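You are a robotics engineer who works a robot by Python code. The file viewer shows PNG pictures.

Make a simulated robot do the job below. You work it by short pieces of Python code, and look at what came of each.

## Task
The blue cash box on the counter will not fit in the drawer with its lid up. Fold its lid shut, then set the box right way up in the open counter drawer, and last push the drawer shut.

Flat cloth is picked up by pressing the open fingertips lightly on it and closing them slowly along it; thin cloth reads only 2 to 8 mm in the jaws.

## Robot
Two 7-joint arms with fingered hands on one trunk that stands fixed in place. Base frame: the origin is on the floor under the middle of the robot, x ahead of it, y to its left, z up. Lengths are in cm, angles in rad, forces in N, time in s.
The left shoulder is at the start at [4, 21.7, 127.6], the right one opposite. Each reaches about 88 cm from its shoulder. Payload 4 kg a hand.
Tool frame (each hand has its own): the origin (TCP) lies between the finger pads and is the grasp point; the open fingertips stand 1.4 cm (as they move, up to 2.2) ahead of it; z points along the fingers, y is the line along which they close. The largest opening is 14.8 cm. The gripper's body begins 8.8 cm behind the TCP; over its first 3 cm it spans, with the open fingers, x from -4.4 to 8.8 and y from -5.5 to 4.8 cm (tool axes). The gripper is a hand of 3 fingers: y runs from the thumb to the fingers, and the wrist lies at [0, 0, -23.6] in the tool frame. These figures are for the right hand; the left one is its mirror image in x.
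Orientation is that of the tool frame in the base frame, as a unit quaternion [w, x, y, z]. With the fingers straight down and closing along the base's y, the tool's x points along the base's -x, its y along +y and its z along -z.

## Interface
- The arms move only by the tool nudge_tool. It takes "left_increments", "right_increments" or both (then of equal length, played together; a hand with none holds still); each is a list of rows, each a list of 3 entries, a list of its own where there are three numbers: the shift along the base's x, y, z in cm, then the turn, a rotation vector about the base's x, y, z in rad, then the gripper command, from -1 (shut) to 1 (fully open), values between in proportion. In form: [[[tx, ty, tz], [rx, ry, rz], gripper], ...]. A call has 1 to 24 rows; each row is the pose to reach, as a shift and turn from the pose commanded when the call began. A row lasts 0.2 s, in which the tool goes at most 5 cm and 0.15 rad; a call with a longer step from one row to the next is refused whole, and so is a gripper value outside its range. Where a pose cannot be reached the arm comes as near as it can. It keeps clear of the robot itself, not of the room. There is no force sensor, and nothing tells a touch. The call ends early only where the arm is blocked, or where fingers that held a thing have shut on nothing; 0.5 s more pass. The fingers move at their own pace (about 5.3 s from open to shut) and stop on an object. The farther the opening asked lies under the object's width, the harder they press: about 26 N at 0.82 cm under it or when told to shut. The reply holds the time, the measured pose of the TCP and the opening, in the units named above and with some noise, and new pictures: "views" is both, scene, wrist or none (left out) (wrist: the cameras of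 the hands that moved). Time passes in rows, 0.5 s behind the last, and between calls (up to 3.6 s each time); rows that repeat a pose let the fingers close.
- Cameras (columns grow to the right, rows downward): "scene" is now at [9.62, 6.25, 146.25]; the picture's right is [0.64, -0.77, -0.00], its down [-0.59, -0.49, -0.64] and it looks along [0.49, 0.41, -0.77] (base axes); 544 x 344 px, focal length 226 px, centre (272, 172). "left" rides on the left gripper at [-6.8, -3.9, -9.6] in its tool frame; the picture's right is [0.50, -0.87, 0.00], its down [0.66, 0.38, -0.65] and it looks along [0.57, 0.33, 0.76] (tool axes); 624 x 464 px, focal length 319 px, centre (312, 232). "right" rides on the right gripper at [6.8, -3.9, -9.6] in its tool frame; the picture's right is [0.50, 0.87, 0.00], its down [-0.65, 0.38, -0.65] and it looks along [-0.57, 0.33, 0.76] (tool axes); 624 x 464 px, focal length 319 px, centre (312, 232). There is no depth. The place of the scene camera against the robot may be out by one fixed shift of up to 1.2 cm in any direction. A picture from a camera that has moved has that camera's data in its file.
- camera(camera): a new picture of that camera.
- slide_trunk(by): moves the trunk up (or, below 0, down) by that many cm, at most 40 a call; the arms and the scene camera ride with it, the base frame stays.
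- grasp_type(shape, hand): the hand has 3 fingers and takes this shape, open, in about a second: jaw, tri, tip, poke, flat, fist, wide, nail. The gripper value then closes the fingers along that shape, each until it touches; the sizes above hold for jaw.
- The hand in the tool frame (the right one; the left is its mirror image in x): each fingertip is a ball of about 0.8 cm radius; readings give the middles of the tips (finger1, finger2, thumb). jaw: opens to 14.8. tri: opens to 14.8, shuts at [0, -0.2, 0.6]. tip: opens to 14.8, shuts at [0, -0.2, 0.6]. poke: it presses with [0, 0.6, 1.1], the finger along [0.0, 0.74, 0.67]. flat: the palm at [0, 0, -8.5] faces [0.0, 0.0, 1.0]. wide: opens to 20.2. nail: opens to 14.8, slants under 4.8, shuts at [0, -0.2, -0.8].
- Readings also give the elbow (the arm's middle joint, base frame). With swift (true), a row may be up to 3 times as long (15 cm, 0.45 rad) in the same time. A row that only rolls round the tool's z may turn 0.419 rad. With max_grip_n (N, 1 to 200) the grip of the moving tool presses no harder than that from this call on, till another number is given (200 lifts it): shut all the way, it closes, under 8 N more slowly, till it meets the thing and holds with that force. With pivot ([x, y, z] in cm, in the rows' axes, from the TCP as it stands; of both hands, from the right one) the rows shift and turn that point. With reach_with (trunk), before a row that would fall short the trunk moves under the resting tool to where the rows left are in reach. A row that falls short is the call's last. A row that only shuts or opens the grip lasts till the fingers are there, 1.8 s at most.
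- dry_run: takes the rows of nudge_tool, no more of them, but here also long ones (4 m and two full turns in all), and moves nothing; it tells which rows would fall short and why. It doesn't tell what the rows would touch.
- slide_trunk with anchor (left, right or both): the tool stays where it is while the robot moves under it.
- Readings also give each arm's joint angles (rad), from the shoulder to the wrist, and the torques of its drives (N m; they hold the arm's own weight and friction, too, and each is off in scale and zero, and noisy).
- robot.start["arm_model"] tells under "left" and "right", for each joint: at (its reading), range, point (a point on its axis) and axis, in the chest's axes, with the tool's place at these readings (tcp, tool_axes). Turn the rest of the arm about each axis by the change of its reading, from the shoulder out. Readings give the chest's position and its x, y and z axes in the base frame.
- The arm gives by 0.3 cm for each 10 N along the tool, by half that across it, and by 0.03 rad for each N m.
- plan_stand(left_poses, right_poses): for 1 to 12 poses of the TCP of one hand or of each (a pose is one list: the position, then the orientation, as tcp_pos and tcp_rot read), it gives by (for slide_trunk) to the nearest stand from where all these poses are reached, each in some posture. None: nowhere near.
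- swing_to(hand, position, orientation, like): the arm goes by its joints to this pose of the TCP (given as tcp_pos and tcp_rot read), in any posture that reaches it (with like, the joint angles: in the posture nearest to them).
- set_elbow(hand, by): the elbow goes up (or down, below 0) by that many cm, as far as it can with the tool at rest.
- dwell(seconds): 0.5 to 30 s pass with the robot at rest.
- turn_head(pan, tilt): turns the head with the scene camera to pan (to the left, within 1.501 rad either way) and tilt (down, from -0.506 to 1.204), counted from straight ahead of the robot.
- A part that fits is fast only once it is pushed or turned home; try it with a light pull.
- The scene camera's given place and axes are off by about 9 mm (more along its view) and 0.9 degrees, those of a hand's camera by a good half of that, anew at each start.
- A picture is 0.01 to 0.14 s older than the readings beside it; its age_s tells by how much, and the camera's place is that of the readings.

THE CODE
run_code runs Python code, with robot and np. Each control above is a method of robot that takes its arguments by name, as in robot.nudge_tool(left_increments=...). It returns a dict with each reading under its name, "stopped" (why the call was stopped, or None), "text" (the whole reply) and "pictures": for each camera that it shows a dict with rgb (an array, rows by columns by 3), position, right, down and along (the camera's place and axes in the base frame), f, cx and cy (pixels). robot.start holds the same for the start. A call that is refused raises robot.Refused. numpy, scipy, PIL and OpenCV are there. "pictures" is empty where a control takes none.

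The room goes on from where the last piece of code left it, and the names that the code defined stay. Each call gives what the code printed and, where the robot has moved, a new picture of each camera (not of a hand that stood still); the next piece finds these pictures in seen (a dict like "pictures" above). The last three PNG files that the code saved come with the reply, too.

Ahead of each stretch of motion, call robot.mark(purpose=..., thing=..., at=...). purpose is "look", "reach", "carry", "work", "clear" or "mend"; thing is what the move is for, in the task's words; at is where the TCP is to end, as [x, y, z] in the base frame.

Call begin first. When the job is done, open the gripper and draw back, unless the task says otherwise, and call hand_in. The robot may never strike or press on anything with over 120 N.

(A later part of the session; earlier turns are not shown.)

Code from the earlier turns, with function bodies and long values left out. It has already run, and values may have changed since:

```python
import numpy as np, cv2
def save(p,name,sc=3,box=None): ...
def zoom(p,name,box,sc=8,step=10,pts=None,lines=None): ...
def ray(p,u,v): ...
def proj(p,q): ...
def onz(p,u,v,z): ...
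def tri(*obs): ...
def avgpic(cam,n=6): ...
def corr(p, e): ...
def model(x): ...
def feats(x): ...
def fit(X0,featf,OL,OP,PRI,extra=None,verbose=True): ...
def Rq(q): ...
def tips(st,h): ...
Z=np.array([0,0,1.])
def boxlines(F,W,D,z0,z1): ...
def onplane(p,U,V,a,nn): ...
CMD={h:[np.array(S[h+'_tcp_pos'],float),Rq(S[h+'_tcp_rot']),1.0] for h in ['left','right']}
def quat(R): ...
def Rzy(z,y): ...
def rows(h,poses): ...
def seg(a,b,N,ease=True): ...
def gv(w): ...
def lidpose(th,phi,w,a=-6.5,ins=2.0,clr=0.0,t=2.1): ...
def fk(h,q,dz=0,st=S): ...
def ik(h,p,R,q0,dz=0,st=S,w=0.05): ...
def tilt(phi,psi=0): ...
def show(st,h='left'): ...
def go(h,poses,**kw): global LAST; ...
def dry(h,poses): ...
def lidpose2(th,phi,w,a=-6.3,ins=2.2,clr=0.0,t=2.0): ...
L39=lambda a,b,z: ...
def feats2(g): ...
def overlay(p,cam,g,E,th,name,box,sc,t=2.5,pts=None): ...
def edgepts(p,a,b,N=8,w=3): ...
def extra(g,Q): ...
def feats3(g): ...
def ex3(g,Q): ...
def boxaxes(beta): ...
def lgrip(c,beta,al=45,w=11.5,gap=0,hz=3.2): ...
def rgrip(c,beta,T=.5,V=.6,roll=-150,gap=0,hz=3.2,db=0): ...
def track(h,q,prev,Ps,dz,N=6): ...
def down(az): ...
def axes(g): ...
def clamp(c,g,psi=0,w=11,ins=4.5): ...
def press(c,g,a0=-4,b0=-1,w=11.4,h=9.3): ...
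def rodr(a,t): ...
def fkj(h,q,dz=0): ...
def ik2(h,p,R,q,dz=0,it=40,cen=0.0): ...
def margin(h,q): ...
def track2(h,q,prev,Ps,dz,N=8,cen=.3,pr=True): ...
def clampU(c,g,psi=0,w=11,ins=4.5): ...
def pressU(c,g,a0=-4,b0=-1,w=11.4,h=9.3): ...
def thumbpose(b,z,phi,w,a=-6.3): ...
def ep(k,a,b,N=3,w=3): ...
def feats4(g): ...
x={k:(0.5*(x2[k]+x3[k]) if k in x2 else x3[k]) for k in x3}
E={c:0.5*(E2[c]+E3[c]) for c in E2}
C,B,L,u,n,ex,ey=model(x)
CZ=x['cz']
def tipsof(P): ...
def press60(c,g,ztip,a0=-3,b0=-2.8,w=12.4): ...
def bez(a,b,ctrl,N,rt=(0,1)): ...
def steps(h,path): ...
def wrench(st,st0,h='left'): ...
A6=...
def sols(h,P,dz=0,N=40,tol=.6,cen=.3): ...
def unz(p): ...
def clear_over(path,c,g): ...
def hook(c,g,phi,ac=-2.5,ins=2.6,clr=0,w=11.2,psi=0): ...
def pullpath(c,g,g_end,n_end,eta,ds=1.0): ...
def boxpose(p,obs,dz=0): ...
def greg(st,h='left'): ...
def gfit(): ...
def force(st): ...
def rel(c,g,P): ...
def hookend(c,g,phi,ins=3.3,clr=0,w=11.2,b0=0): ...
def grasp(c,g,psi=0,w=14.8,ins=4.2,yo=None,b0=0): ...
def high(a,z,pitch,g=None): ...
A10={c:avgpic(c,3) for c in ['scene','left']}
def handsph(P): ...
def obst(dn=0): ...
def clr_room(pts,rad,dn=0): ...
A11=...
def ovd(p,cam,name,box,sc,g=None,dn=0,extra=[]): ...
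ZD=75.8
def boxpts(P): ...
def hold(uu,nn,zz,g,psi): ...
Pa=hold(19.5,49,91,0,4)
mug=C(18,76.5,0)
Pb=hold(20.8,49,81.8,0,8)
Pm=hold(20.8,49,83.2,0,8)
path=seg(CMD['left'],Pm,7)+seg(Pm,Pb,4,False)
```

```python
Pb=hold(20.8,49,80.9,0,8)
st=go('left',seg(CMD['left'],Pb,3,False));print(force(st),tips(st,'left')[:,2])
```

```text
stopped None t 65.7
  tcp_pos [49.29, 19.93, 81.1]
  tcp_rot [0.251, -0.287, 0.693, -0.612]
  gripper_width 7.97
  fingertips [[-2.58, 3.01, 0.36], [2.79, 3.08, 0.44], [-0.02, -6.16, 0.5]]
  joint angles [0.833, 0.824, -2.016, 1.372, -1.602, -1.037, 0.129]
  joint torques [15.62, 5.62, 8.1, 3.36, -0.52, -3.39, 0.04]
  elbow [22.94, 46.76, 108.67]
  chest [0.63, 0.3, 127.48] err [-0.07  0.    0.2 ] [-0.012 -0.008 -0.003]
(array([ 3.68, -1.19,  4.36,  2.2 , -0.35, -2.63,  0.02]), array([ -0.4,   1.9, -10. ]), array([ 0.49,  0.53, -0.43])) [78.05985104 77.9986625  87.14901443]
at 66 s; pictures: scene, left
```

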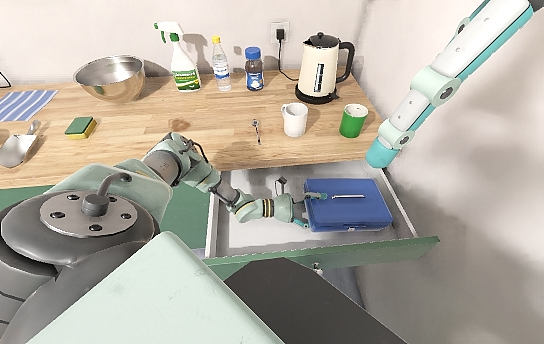

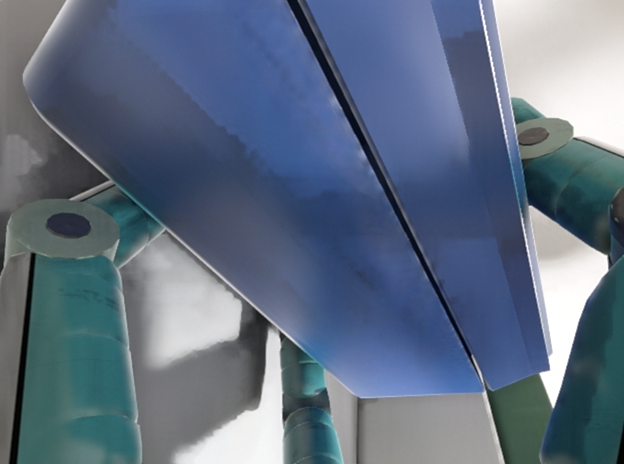

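```python
def relp(ut,zt_,psi,w):
    ps=np.radians(psi);r=(w/2+.8)/2
    return [C(ut+r*np.sin(ps)-.6*np.cos(ps),49,zt_+r*np.cos(ps)+.6*np.sin(ps)),hold(0,0,0,0,psi)[1],gv(w)]
HOLD=False
robot.mark(purpose='clear',thing='blue cash box',at=[float(v) for v in relp(15,77.2,26,14)[0]])
path=[[CMD['left'][0],CMD['left'][1],gv(13.8)]]
for i in range(1,7):
    f=i/6;path.append(relp(20.9-1.8*f,77.05,8+14*f,13.8))
print(steps('left',path),[clr_room(*handsph(P)) for P in path])
if dry('left',path):
    st=go('left',path)
    A16={c:avgpic(c,2) for c in ['scene','left','right']};S16=st;print(force(st));print('elbow',unz(np.array(st['left_elbow'])),[unz(t) for t in tips(st,'left')])
    zoom(A16['scene'],'s.png',(170,130,450,290),5,step=20);zoom(A16['right'],'r.png',(150,20,560,280),3.5,step=20)
```

```text
[0.148 0.041] [(0.4, 'floor', 0), (0.4, 'floor', 0), (0.4, 'floor', 0), (0.5, 'floor', 0), (0.4, 'floor', 0), (0.4, 'floor', 0), (0.4, 'floor', 0)]
every row is in reach
left fingertips at the last pose, as now bent (base frame): [[50.1, 22.9, 77.9], [46.3, 19.0, 77.9], [50.7, 18.5, 86.4]]
stopped None t 68.8
  tcp_pos [48.72, 20.39, 80.82]
  tcp_rot [0.217, -0.318, 0.766, -0.516]
  gripper_width 13.7
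  fingertips [[-6.54, 3.87, 0.63], [6.33, 3.83, 0.64], [0.0, -7.76, 0.56]]
  joint angles [0.97, 0.913, -2.07, 1.602, -1.454, -0.654, -0.22]
  joint torques [14.47, 6.69, 5.95, 3.16, -0.5, -1.61, -0.06]
  elbow [23.21, 48.87, 112.66]
  chest [0.58, 0.23, 127.45] err [-0.06 -0.12 -0.02] [ 0.003 -0.003  0.005]
(array([ 2.37,  0.66,  1.69,  1.59, -0.27, -0.9 , -0.08]), array([ 1.9,  1.8, -8.6]), array([-0.59, -0.33, -0.3 ]))
elbow [-18.2  51.  112.7] [array([19.1, 55.4, 77. ]), array([19.2, 42.6, 77. ]), array([23.4, 48.9, 87.8])]
at 69 s; pictures: scene, left, s.png, r.png
```

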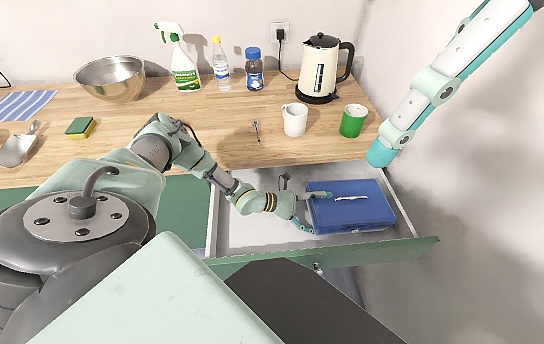

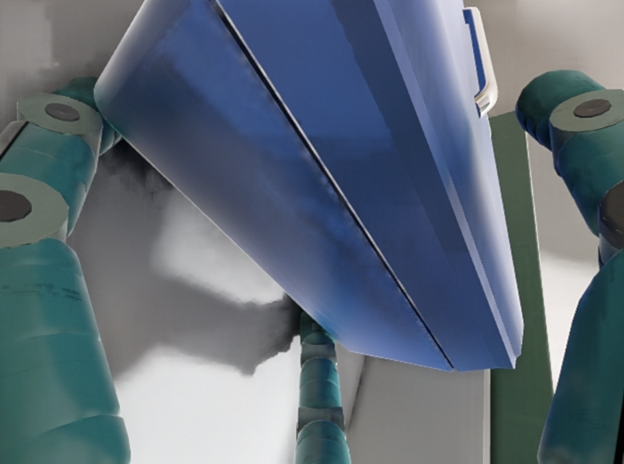

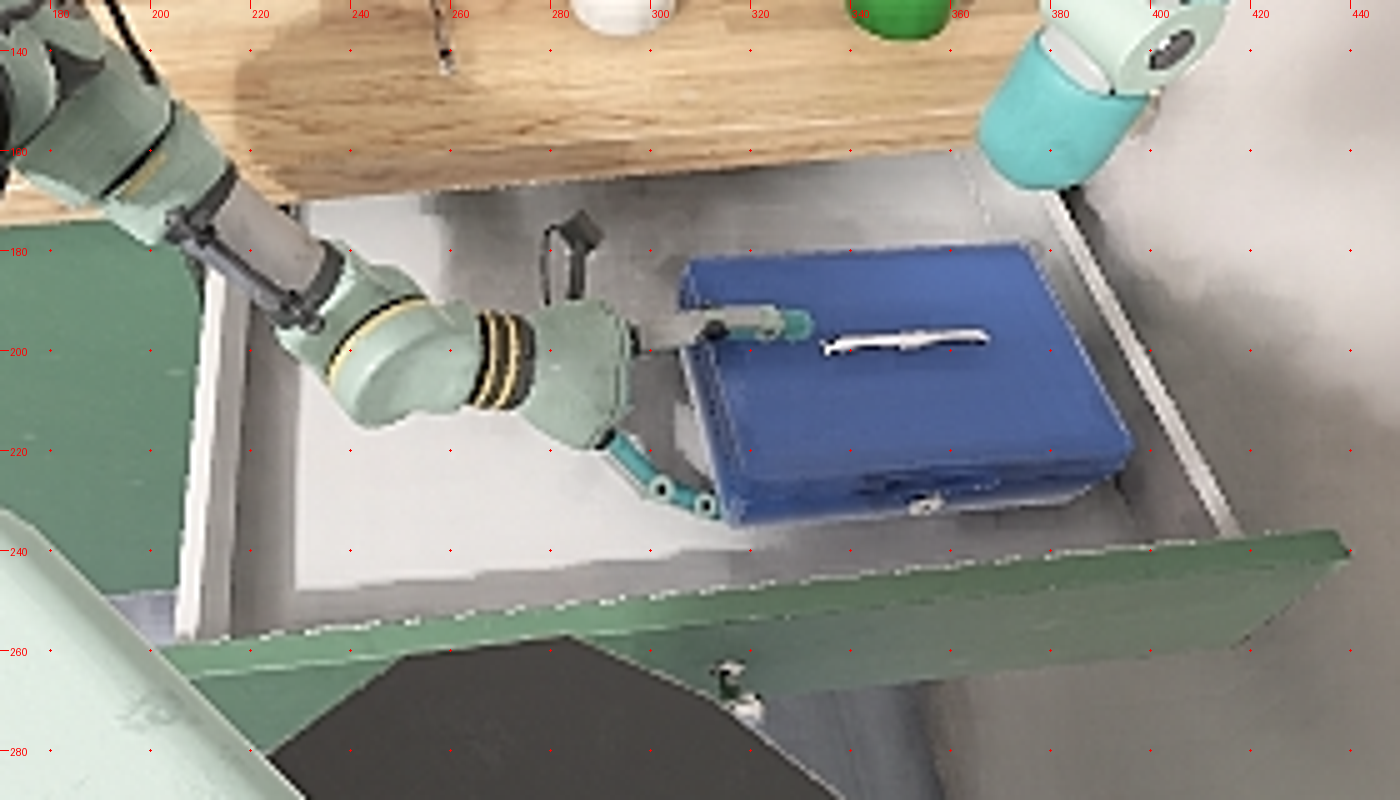

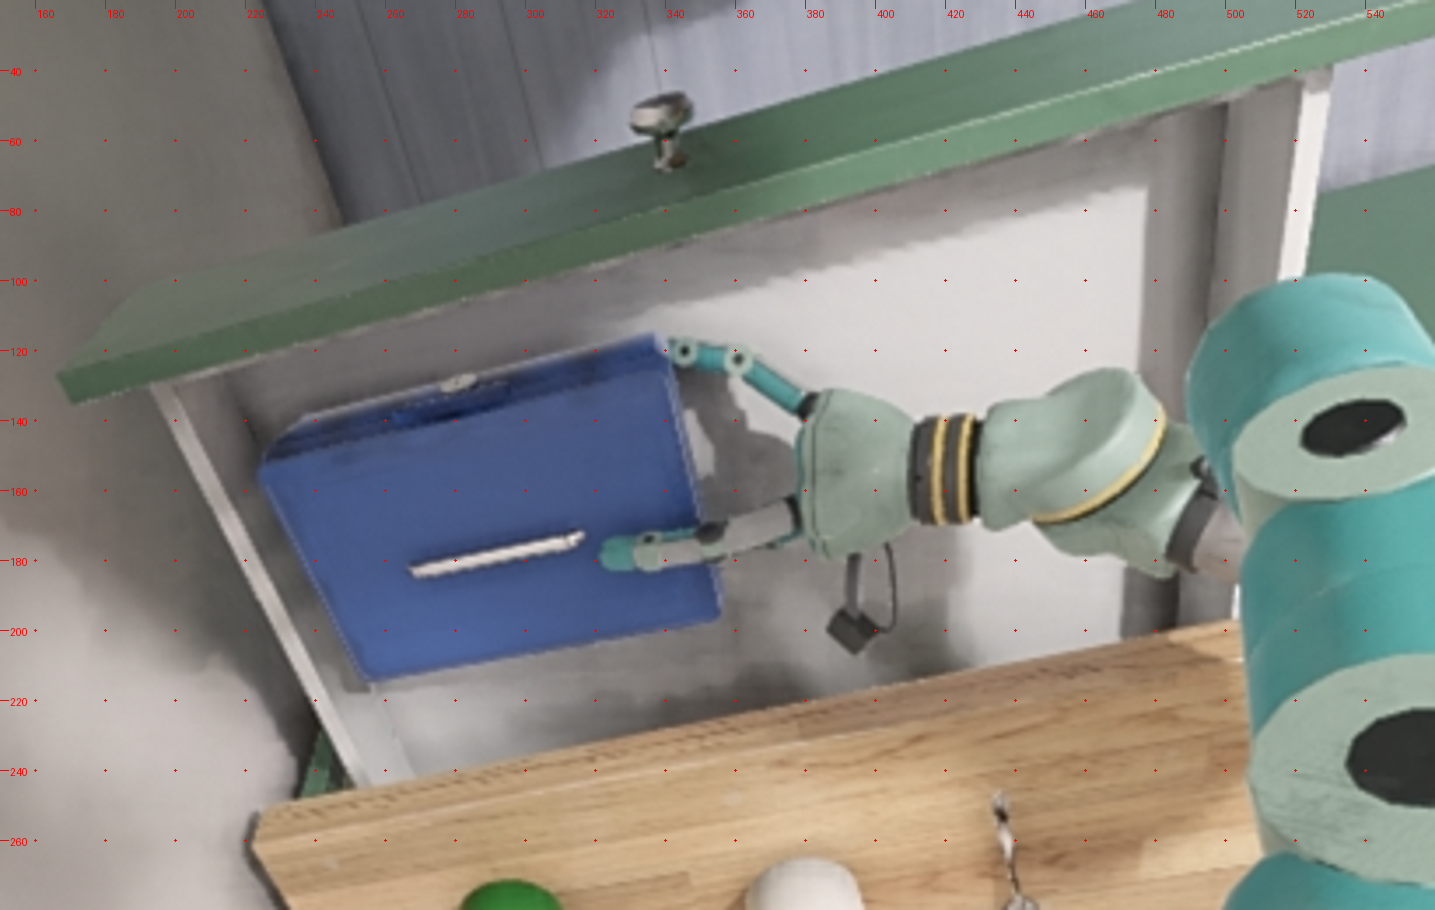

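```python
path=[]
for ut,ps in [(18.7,23),(18.3,24),(17.9,25),(17.5,26),(17.1,27),(16.6,27.5),(15.8,28),(14.6,28)]:
    path.append(relp(ut,76.9,ps,13.8))
if dry('left',path):
    st=go('left',path)
    A17={c:avgpic(c,2) for c in ['scene','left','right']};S17=st;print(force(st));print('elbow',unz(np.array(st['left_elbow'])),[unz(t) for t in tips(st,'left')])
    zoom(A17['scene'],'s.png',(170,130,450,290),5,step=20);zoom(A17['right'],'r.png',(150,20,560,280),3.5,step=20)
```

```text
every row is in reach
left fingertips at the last pose, as now bent (base frame): [[49.5, 28.9, 76.9], [40.6, 19.8, 76.9], [48.8, 20.5, 87.1]]
stopped None t 71.0
  tcp_pos [46.04, 23.23, 80.65]
  tcp_rot [0.197, -0.33, 0.791, -0.477]
  gripper_width 13.82
  fingertips [[-6.71, 3.76, 0.59], [6.68, 3.88, 0.62], [0.0, -7.76, 0.56]]
  joint angles [1.007, 1.007, -2.105, 1.698, -1.426, -0.546, -0.318]
  joint torques [10.39, 6.71, 3.77, 2.28, -0.35, -0.79, 0.03]
  elbow [21.51, 51.34, 114.84]
  chest [0.37, 0.31, 127.34] err [ 0.16 -0.18  0.07] [-0.004  0.001  0.003]
(array([-0.75,  0.42, -0.4 ,  0.61, -0.13, -0.13,  0.01]), array([ 2.4,  1.6, -1.3]), array([ 0.12,  0.2 , -0.13]))
elbow [-21.1  51.5 114.8] [array([14.9, 55.7, 77. ]), array([14.9, 42.3, 77. ]), array([20.2, 49. , 87.2])]
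at 71 s; pictures: scene, left, s.png, r.png
```

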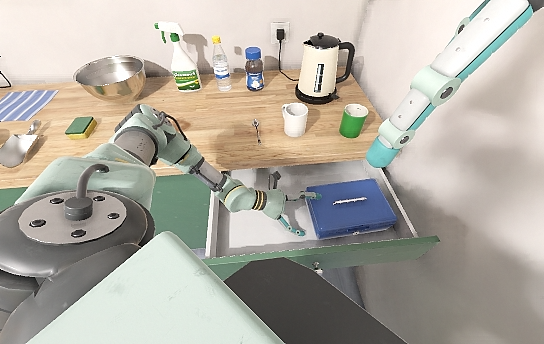

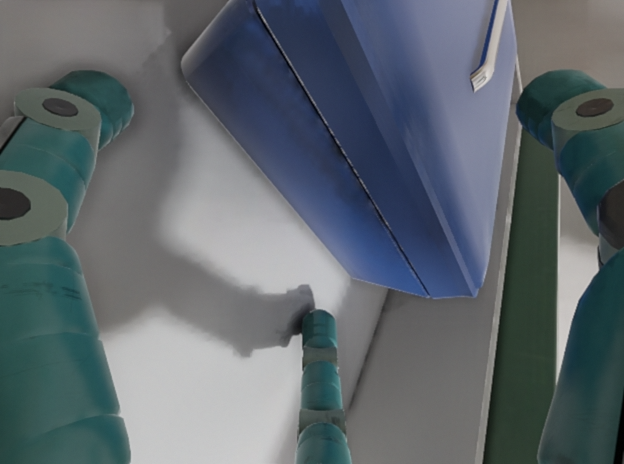

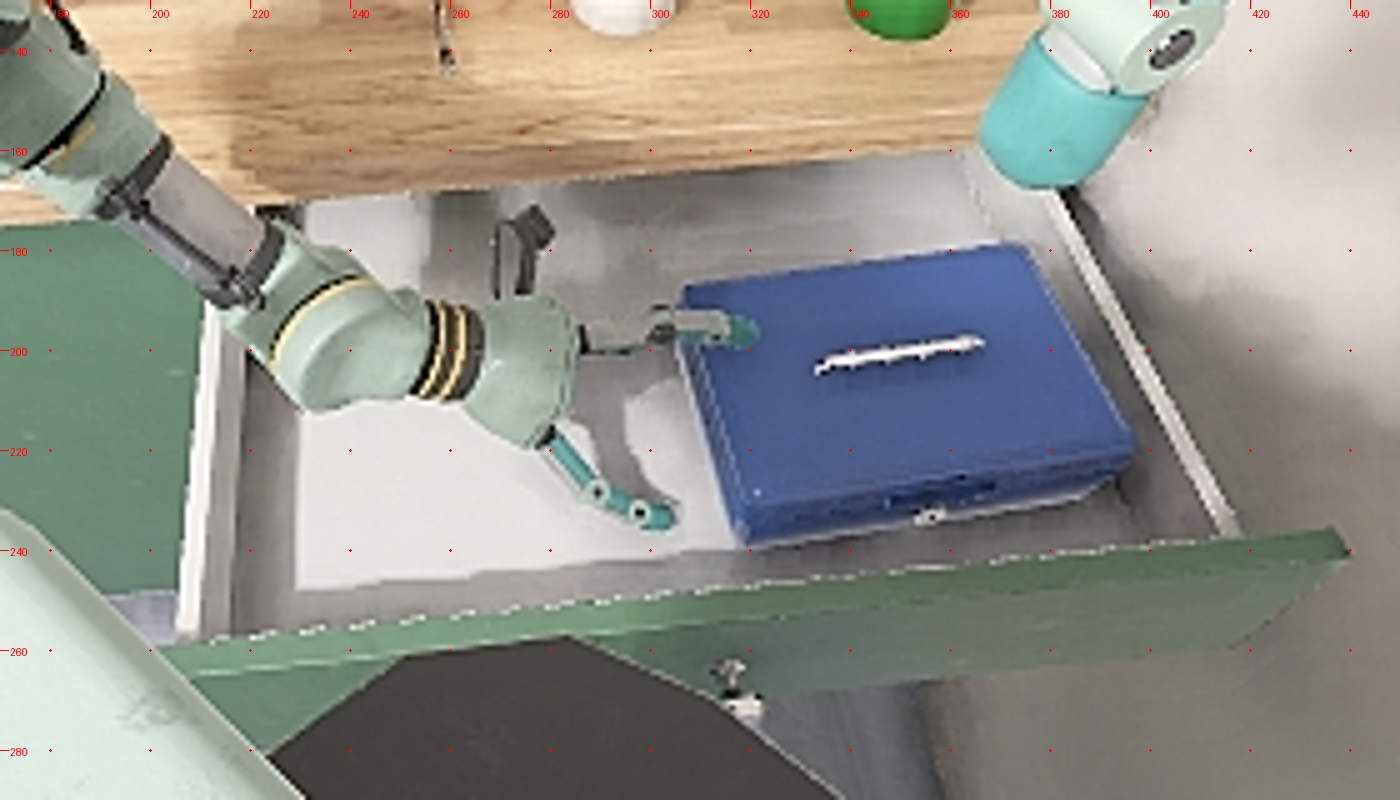

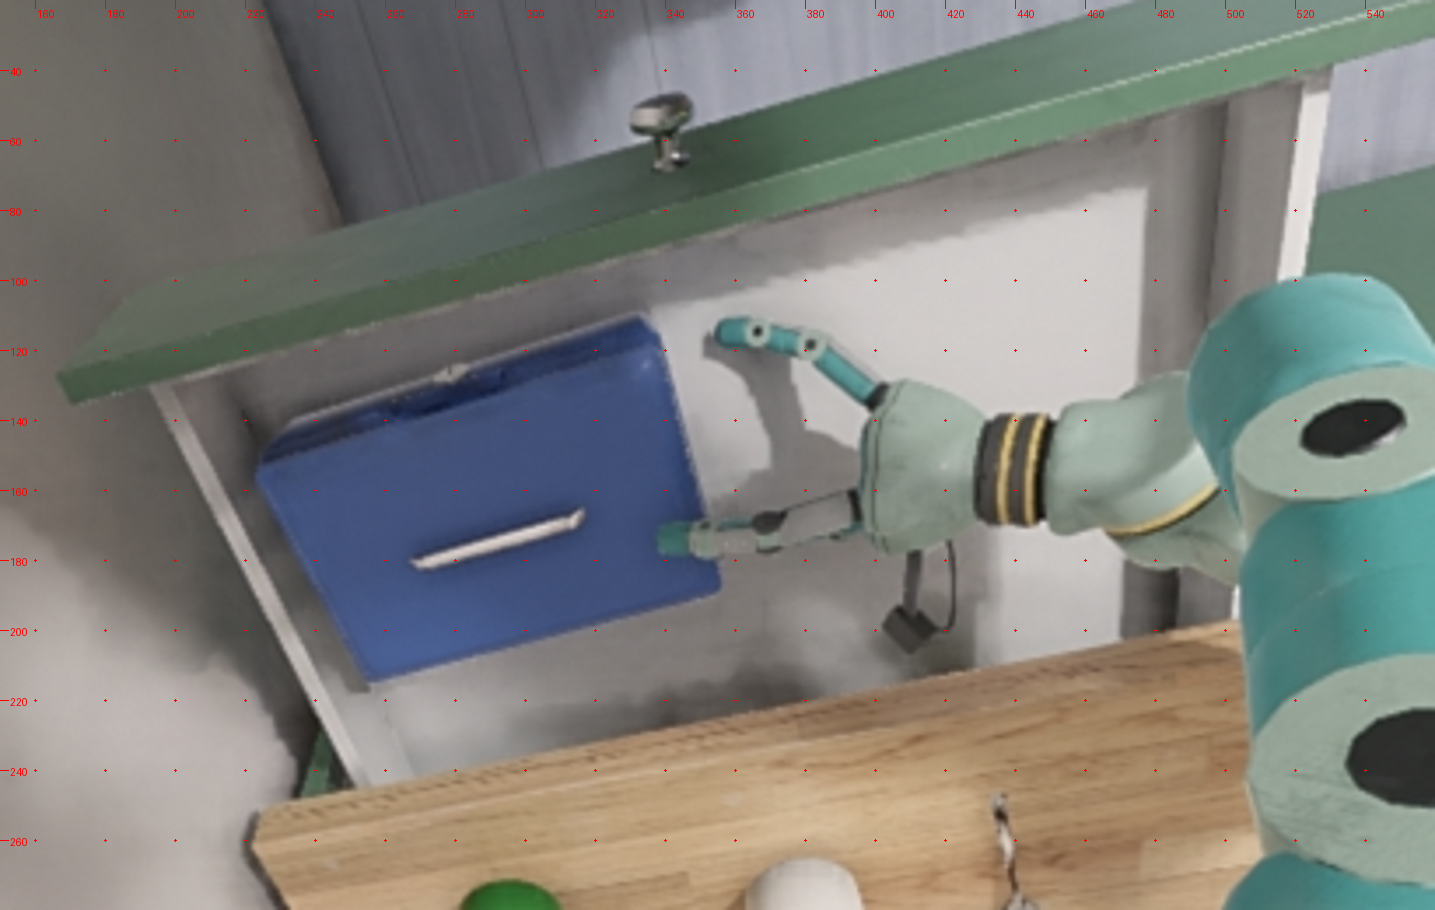

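```python
def push(um,nm,zm,th,psi=0,w=11.2):
    th=np.radians(th);ps=np.radians(psi)
    z0=n*np.cos(th)-Z*np.sin(th);m=n*np.sin(th)+Z*np.cos(th)
    zt=z0*np.cos(ps)+u*np.sin(ps);u2=u*np.cos(ps)-z0*np.sin(ps)
    thumb=m*.5+u2*.866
    return [C(um,nm,zm)-.6*zt-(w/2+.8)/2*m,Rzy(zt,-thumb),gv(w)]
print('knob',unz(np.array([x['knob0'],x['knob1'],x['knob2']])),x['nF'],x['zF'],x['zFb'])
p=corr(A11['left'],E['left']);ps_=corr(A11['scene'],E['scene'])
print('cabinet front corner',unz(tri((p,122,176),(ps_,210.5,189))[0]),tri((p,122,176),(ps_,210.5,189))[1])
for um,th,psi in [(16.3,78,0),(16.3,85,8),(6,82,0),(6,85,10)]:
    Ps=push(um,29.3,81.5,th,psi)
    pa=bez(CMD['left'],Ps,[CMD['left'][0]+20*Z-3*u,C(um,38,108),C(um,22,108),Ps[0]+10*Z-1.5*n],12,(.12,.8))
    pb=[push(um,29.3+34*f,81.5,th+(28-th)*min(1,f*1.15),psi*(1-f)) for f in np.linspace(0,1,11)[1:]]
    print(um,th,psi,[unz(t).tolist() for t in tipsof(Ps)],[clr_room(*handsph(P))[0] for P in pa]);dry('left',pa+pb)
```

```text
knob [16.4 31.8 79.3] 31.987135065398896 86.30195004749376 72.57860026815527
cabinet front corner [-17.3  65.7  73.6] [0.06, 0.06]
16.3 78 0 [[10.8, 29.3, 81.5], [16.3, 19.9, 79.5], [21.8, 29.3, 81.5]] [5.2, 6.3, 7.2, 10.0, 12.6, 13.9, 12.2, 9.5, 6.3, 3.0, 2.2, 1.9]
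left hand would fall short: row 4, 5, 6, 7, 8, 9, 10, 11, 12, 13, 14 (row 4: joint 4 at its end (1 is at the shoulder); short by 1.2 cm and 0.035 rad; another posture of the arm reaches the last pose; with reach_with the robot looks for a place from which the rows are in reach)
left fingertips at the last pose, as now bent (base frame): [[51.8, 38.2, 82.1], [52.6, 29.6, 71.8], [61.2, 28.7, 82.1]]
16.3 85 8 [[10.8, 29.4, 80.7], [16.3, 19.7, 80.7], [21.8, 29.2, 82.3]] [5.2, 6.3, 7.3, 10.2, 12.9, 13.3, 11.5, 8.7, 5.5, 2.6, 2.2, 1.8]
left hand would fall short: row 4, 5, 6, 7, 8, 9, 10, 11, 12, 13 (row 4: joint 4 at its end (1 is at the shoulder); short by 0.6 cm and 0.017 rad; another posture of the arm reaches the last pose; with reach_with the robot looks for a place from which the rows are in reach)
left fingertips at the last pose, as now bent (base frame): [[51.8, 38.2, 82.1], [52.6, 29.6, 71.8], [61.2, 28.7, 82.1]]
6 82 0 [[0.5, 29.3, 81.5], [6.0, 19.8, 80.2], [11.5, 29.3, 81.5]] [5.2, 6.3, 7.3, 10.1, 12.8, 13.8, 12.1, 9.4, 6.3, 3.0, 2.2, 1.9]
left hand would fall short: row 4, 5, 6, 7, 8, 9, 10, 11, 12, 13, 14, 15, 16, 17, 18 (row 4: joint 3, 4 at its end (1 is at the shoulder); short by 2.1 cm and 0.052 rad; another posture of the arm reaches the last pose; with reach_with the robot looks for a place from which the rows are in reach)
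left fingertips at the last pose, as now bent (base frame): [[44.5, 45.5, 82.1], [45.3, 36.9, 71.8], [53.9, 36.0, 82.1]]
6 85 10 [[0.5, 29.4, 80.5], [6.0, 19.7, 80.7], [11.5, 29.2, 82.5]] [5.2, 6.3, 7.3, 10.2, 12.9, 13.2, 11.3, 8.5, 5.3, 2.6, 2.2, 1.8]
left hand would fall short: row 4, 5, 6, 7, 8, 9, 10, 11, 12, 13, 14, 15, 16, 17, 18 (row 4: joint 3, 4 at its end (1 is at the shoulder); short by 1.6 cm and 0.035 rad; another posture of the arm reaches the last pose; with reach_with the robot looks for a place from which the rows are in reach)
left fingertips at the last pose, as now bent (base frame): [[44.5, 45.5, 82.1], [45.3, 36.9, 71.8], [53.9, 36.0, 82.1]]
at 71 s; pictures: scene
```

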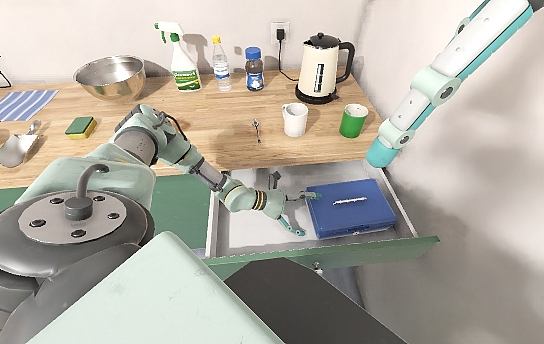

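```python
bx=C(29.8,47,ZD)
def clr_box(P):
    pts,rad=handsph(P);T=np.c_[pts@u,pts@n,pts[:,2]];q=np.maximum(np.array([17,37.5,ZD])-T,T-np.array([43,57,ZD+8.6]))
    return round(float((np.linalg.norm(np.maximum(q,0),axis=1)+np.minimum(q.max(1),0)-rad).min()),1)
for um,th,zc in [(16.4,78,97),(16.4,84,97)]:
    Ps=push(um,29.3,81.5,th,0)
    pa=bez(CMD['left'],Ps,[CMD['left'][0]+15*Z-2*u,C(um+1,42,zc),C(um+3,21,zc+2),Ps[0]+10*Z-1.5*n],14,(.1,.65))
    pb=[push(um,29.3+34*f,81.5,th+(28-th)*min(1,f*1.15),0) for f in np.linspace(0,1,11)[1:]]
    print(um,th,steps('left',pa),[clr_room(*handsph(P))[0] for P in pa],[clr_box(P) for P in pa]);dry('left',pa+pb)
```

```text
16.4 78 [4.038 0.187] [3.3, 6.0, 5.3, 4.4, 4.5, 5.8, 7.8, 7.3, 6.6, 5.1, 3.5, 2.5, 2.2, 1.9] [1.9, 2.1, 2.7, 4.6, 7.0, 9.3, 10.2, 11.1, 10.6, 10.1, 9.2, 8.2, 7.7, 7.4]
left hand would fall short: row 6, 7, 8 (row 6: joint 4 at its end (1 is at the shoulder); short by 1.7 cm and 0.07 rad; another posture of the arm reaches the last pose; with reach_with the robot looks for a place from which the rows are in reach)
left fingertips at the last pose, as now bent (base frame): [[51.9, 38.1, 82.1], [52.7, 29.5, 71.8], [61.3, 28.7, 82.1]]
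16.4 84 [4.042 0.189] [3.3, 6.0, 5.3, 4.5, 4.7, 6.2, 8.0, 7.1, 6.4, 5.0, 3.4, 2.5, 2.2, 1.9] [1.9, 2.1, 2.7, 4.8, 7.3, 9.1, 10.0, 10.9, 10.4, 10.0, 9.2, 8.2, 7.7, 7.2]
every row is in reach
left fingertips at the last pose, as now bent (base frame): [[51.9, 38.1, 82.1], [52.7, 29.5, 71.8], [61.3, 28.7, 82.1]]
at 71 s; pictures: scene
```

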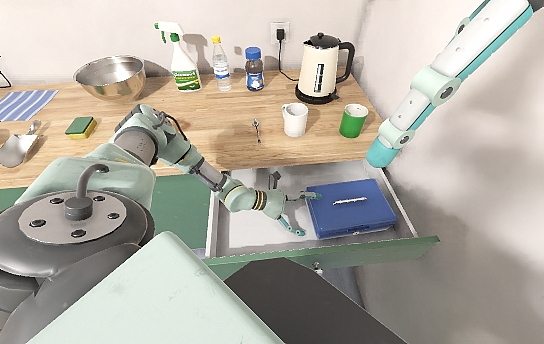

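```python
um,th,zc=16.4,84,96.5
Ps=push(um,29.3,81.5,th,0)
pa=bez(CMD['left'],Ps,[CMD['left'][0]+15*Z-2*u,C(um+2,42,zc),C(um+4,21,zc+2),Ps[0]+10*Z-1.5*n],19,(.1,.65))
print(steps('left',pa),[clr_room(*handsph(P))[0] for P in pa],[clr_box(P) for P in pa])
if dry('left',pa):
    robot.mark(purpose='reach',thing='counter drawer',at=[float(v) for v in Ps[0]])
    st=go('left',pa)
    A18={c:avgpic(c,2) for c in ['scene','left','right']};S18=st;print(force(st));print('elbow',unz(np.array(st['left_elbow'])),[unz(t) for t in tips(st,'left')])
    zoom(A18['right'],'r.png',(150,0,624,300),3,step=20)
```

```text
[3.003 0.14 ] [2.5, 4.8, 5.7, 5.3, 4.7, 4.2, 4.7, 5.8, 7.3, 7.2, 6.8, 6.3, 5.4, 4.4, 3.3, 2.6, 2.4, 2.1, 1.9] [1.8, 2.0, 2.0, 2.5, 3.9, 5.5, 7.3, 8.4, 9.2, 9.7, 10.5, 10.2, 10.1, 9.7, 9.1, 8.4, 7.9, 7.6, 7.2]
every row is in reach
left fingertips at the last pose, as now bent (base frame): [[28.1, 14.3, 81.6], [24.6, 1.4, 80.4], [37.5, 4.9, 81.6]]
stopped None t 76.2
  tcp_pos [29.91, 6.81, 81.81]
  tcp_rot [0.052, -0.607, 0.793, 0.005]
  gripper_width 11.12
  fingertips [[-5.54, 3.26, 0.61], [5.51, 3.21, 0.61], [0.0, -6.38, 0.57]]
  joint angles [1.398, 0.192, -2.257, 2.162, 1.361, -1.438, -0.808]
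  joint torques [13.89, 0.21, 4.28, 2.5, -0.23, -0.06, -0.05]
  elbow [39.32, 26.21, 119.56]
  chest [0.44, 0.09, 127.51] err [-0.11 -0.01  0.05] [-0.003 -0.002 -0.002]
(array([-1.75,  0.58, -0.6 ,  0.19, -0.13,  0.09, -0.05]), array([1.7, 0.3, 3.6]), array([0.42, 0.36, 0.11]))
elbow [  9.3  46.3 119.6] [array([10.7, 29.2, 81.5]), array([16.3, 19.7, 80.5]), array([21.9, 29.2, 81.6])]
at 76 s; pictures: scene, left, r.png
```

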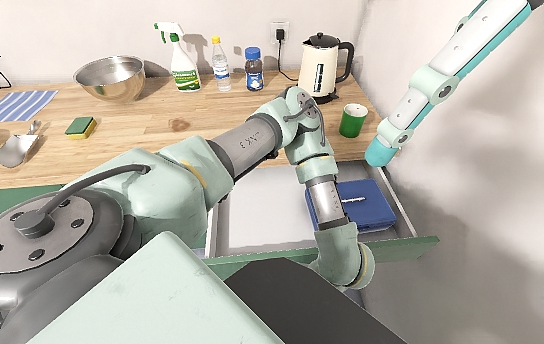

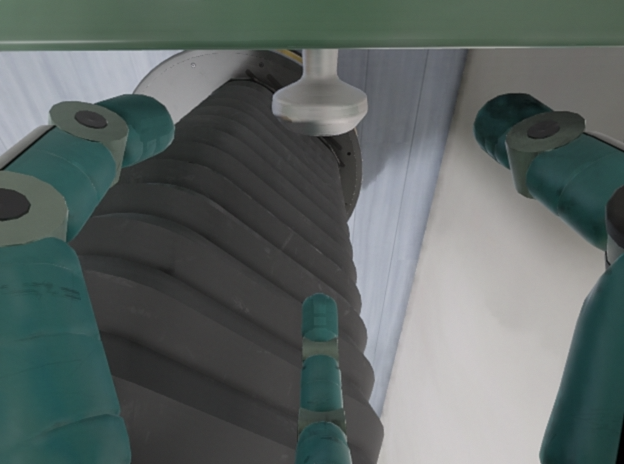

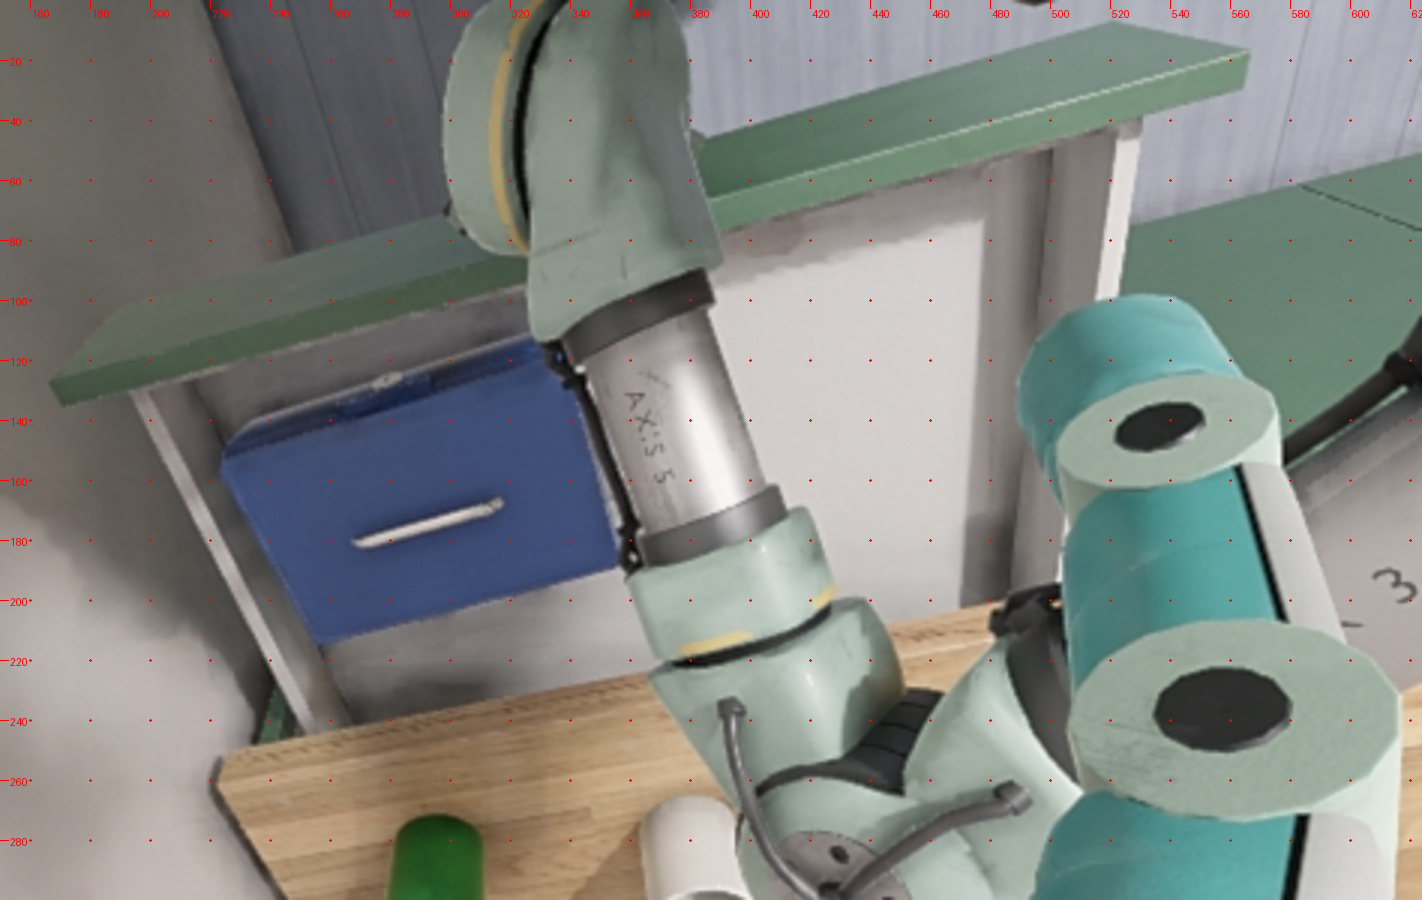

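```python
def pp_(nm):
    f=(nm-29.3)/34;return push(um,nm,81.5,th+(28-th)*min(1,f*1.15),0)
ts=np.linspace(0,1,25)[1:];ts=0.45*ts+0.55*(3*ts**2-2*ts**3)
pb=[pp_(29.3+(61.2-29.3)*t) for t in ts]
print(steps('left',pb))
if dry('left',pb):
    robot.mark(purpose='work',thing='counter drawer',at=[float(v) for v in pp_(64.5)[0]])
    st=go('left',pb)
    A19={c:avgpic(c,2) for c in ['scene','left','right']};S19=st;print(force(st));print('elbow',unz(np.array(st['left_elbow'])),[unz(t) for t in tips(st,'left')])
    ovd(A19['right'],'right','r.png',(200,100,624,320),3.5,dn=30);zoom(A19['scene'],'s.png',(140,120,420,260),5,step=20)
```

```text
[1.783 0.056]
every row is in reach
left fingertips at the last pose, as now bent (base frame): [[51.0, 35.6, 81.5], [51.7, 28.5, 73.0], [58.8, 27.8, 81.5]]
stopped None t 81.5
  tcp_pos [53.4, 30.19, 79.05]
  tcp_rot [0.511, -0.521, 0.681, 0.066]
  gripper_width 10.13
  fingertips [[-4.69, 2.7, 0.67], [4.58, 2.62, 0.71], [-0.06, -5.76, 0.65]]
  joint angles [1.093, 0.422, -2.175, 1.524, 0.934, -2.042, -0.972]
  joint torques [16.3, 4.0, 3.83, -0.21, -0.49, -0.8, -0.01]
  elbow [33.67, 34.3, 110.35]
  chest [0.41, 0.07, 127.55] err [-0.04 -0.04  0.09] [-0.001 -0.001 -0.003]
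(array([-0.08,  2.52, -0.27, -1.16,  0.  , -0.1 , -0.01]), array([ 1.6, -4. ,  1.1]), array([0.15, 0.02, 0.24]))
elbow [ -0.5  48.1 110.4] [array([11.7, 61. , 81.1]), array([16.4, 57.3, 74.1]), array([21.4, 61. , 81.3])]
at 82 s; pictures: scene, left, r.png, s.png
```

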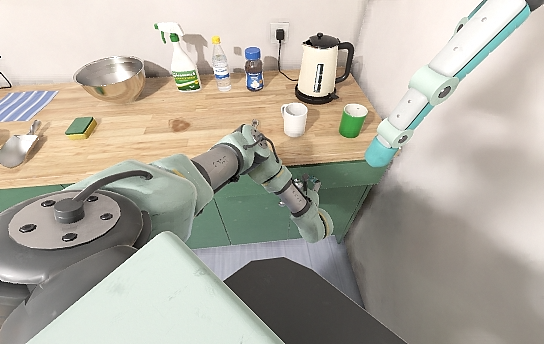

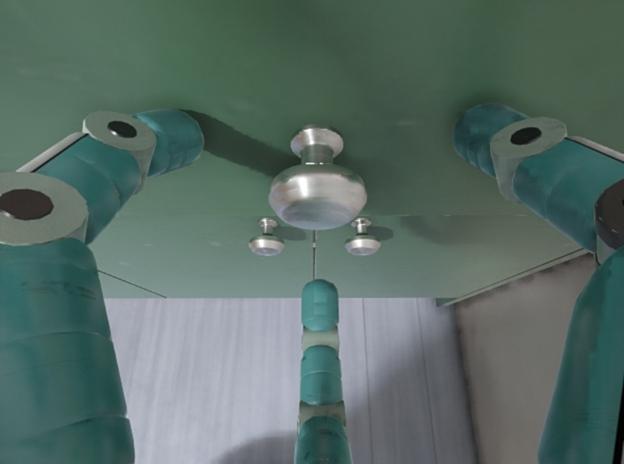

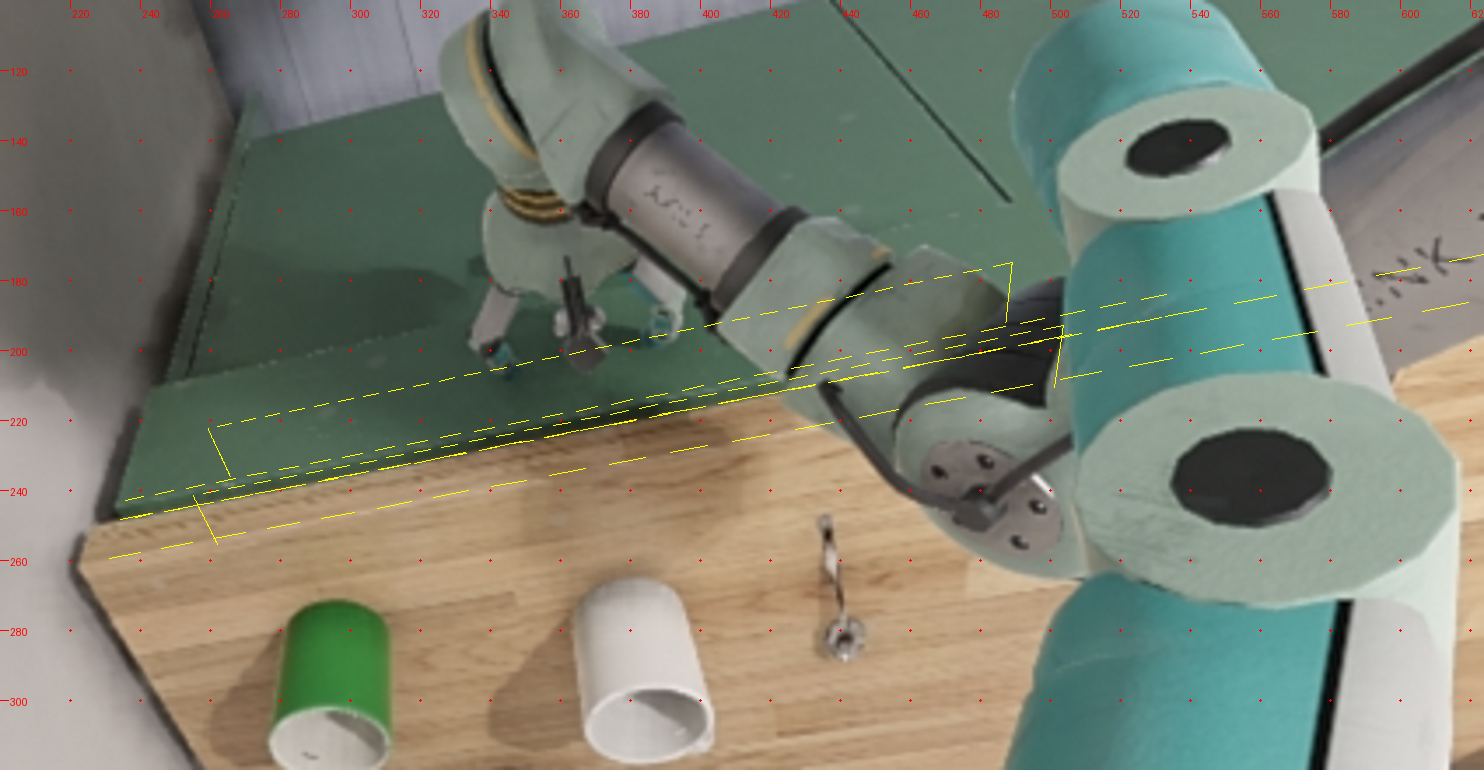

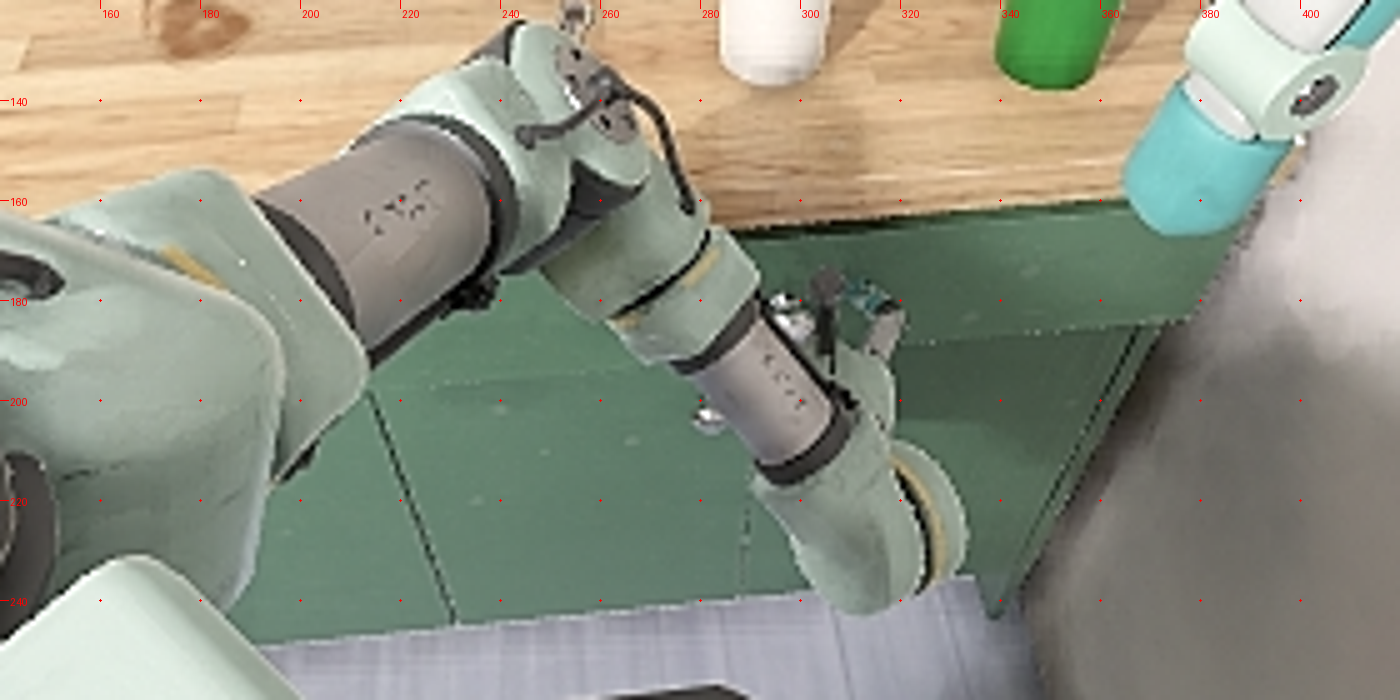

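```python
p=corr(A19['left'],E['left']);pr_=corr(A19['right'],E['right']);ps_=corr(A19['scene'],E['scene'])
kb=onplane(p,317,143,C(0,61.85,0),n);print('knob base',unz(kb))
kh=onz(p,318.5,196,kb[2]);d1=(kh-p['position'])@p['along'];print('knob head',unz(kh),d1,98*d1/p['f'])
for U,V in [(266.5,246),(362.5,246)]:
    o,d=ray(p,U,V);q=o+d*(d1*98/36.5)/(d@p['along']);print('door knob head',unz(q),'gap',((q-kh)@n).round(2))
print('tri door knob',unz(tri((p,266.5,246),(ps_,282,203.5))[0]))
pb=[push(um,nm,81.5,28) for nm in np.linspace(61.2,64.7,8)[1:]]
if dry('left',pb):
    st=go('left',pb)
    A20={c:avgpic(c,2) for c in ['scene','left','right']};S20=st;print(force(st));print([unz(t) for t in tips(st,'left')])
    zoom(A20['right'],'r.png',(200,100,624,320),3.5,step=20);zoom(A20['scene'],'s.png',(140,120,420,260),5,step=20)
```

```text
knob base [16.1 61.8 79.4]
knob head [16.2 59.6 79.4] 11.08395219728876 3.400836929662801
door knob head [11.6 64.  61.1] gap 4.41
door knob head [20.6 64.1 61. ] gap 4.42
tri door knob [11.4 64.5 59.8]
every row is in reach
left fingertips at the last pose, as now bent (base frame): [[53.9, 37.4, 81.0], [54.6, 31.4, 73.9], [60.7, 30.5, 81.2]]
stopped None t 83.6
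  tcp_pos [55.83, 32.79, 78.8]
  tcp_rot [0.509, -0.522, 0.681, 0.067]
  gripper_width 10.73
  fingertips [[-5.17, 3.11, 0.59], [5.36, 3.11, 0.63], [0.05, -6.24, 0.59]]
  joint angles [1.093, 0.461, -2.14, 1.447, 0.838, -1.899, -1.103]
  joint torques [17.02, 3.99, 4.5, -0.06, -0.79, -1.01, -0.02]
  elbow [33.26, 35.48, 110.51]
  chest [0.63, 0.21, 127.41] err [-0.09  0.09 -0.16] [-0.002  0.003 -0.001]
(array([ 0.3 ,  2.08,  0.36, -0.68, -0.27, -0.32, -0.02]), array([ 1.6, -2.4, -1.3]), array([ 0.25, -0.01,  0.36]))
[array([11. , 64.6, 81.1]), array([16.3, 60.3, 73. ]), array([21.7, 64.6, 81.2])]
at 84 s; pictures: scene, left, r.png, s.png
```

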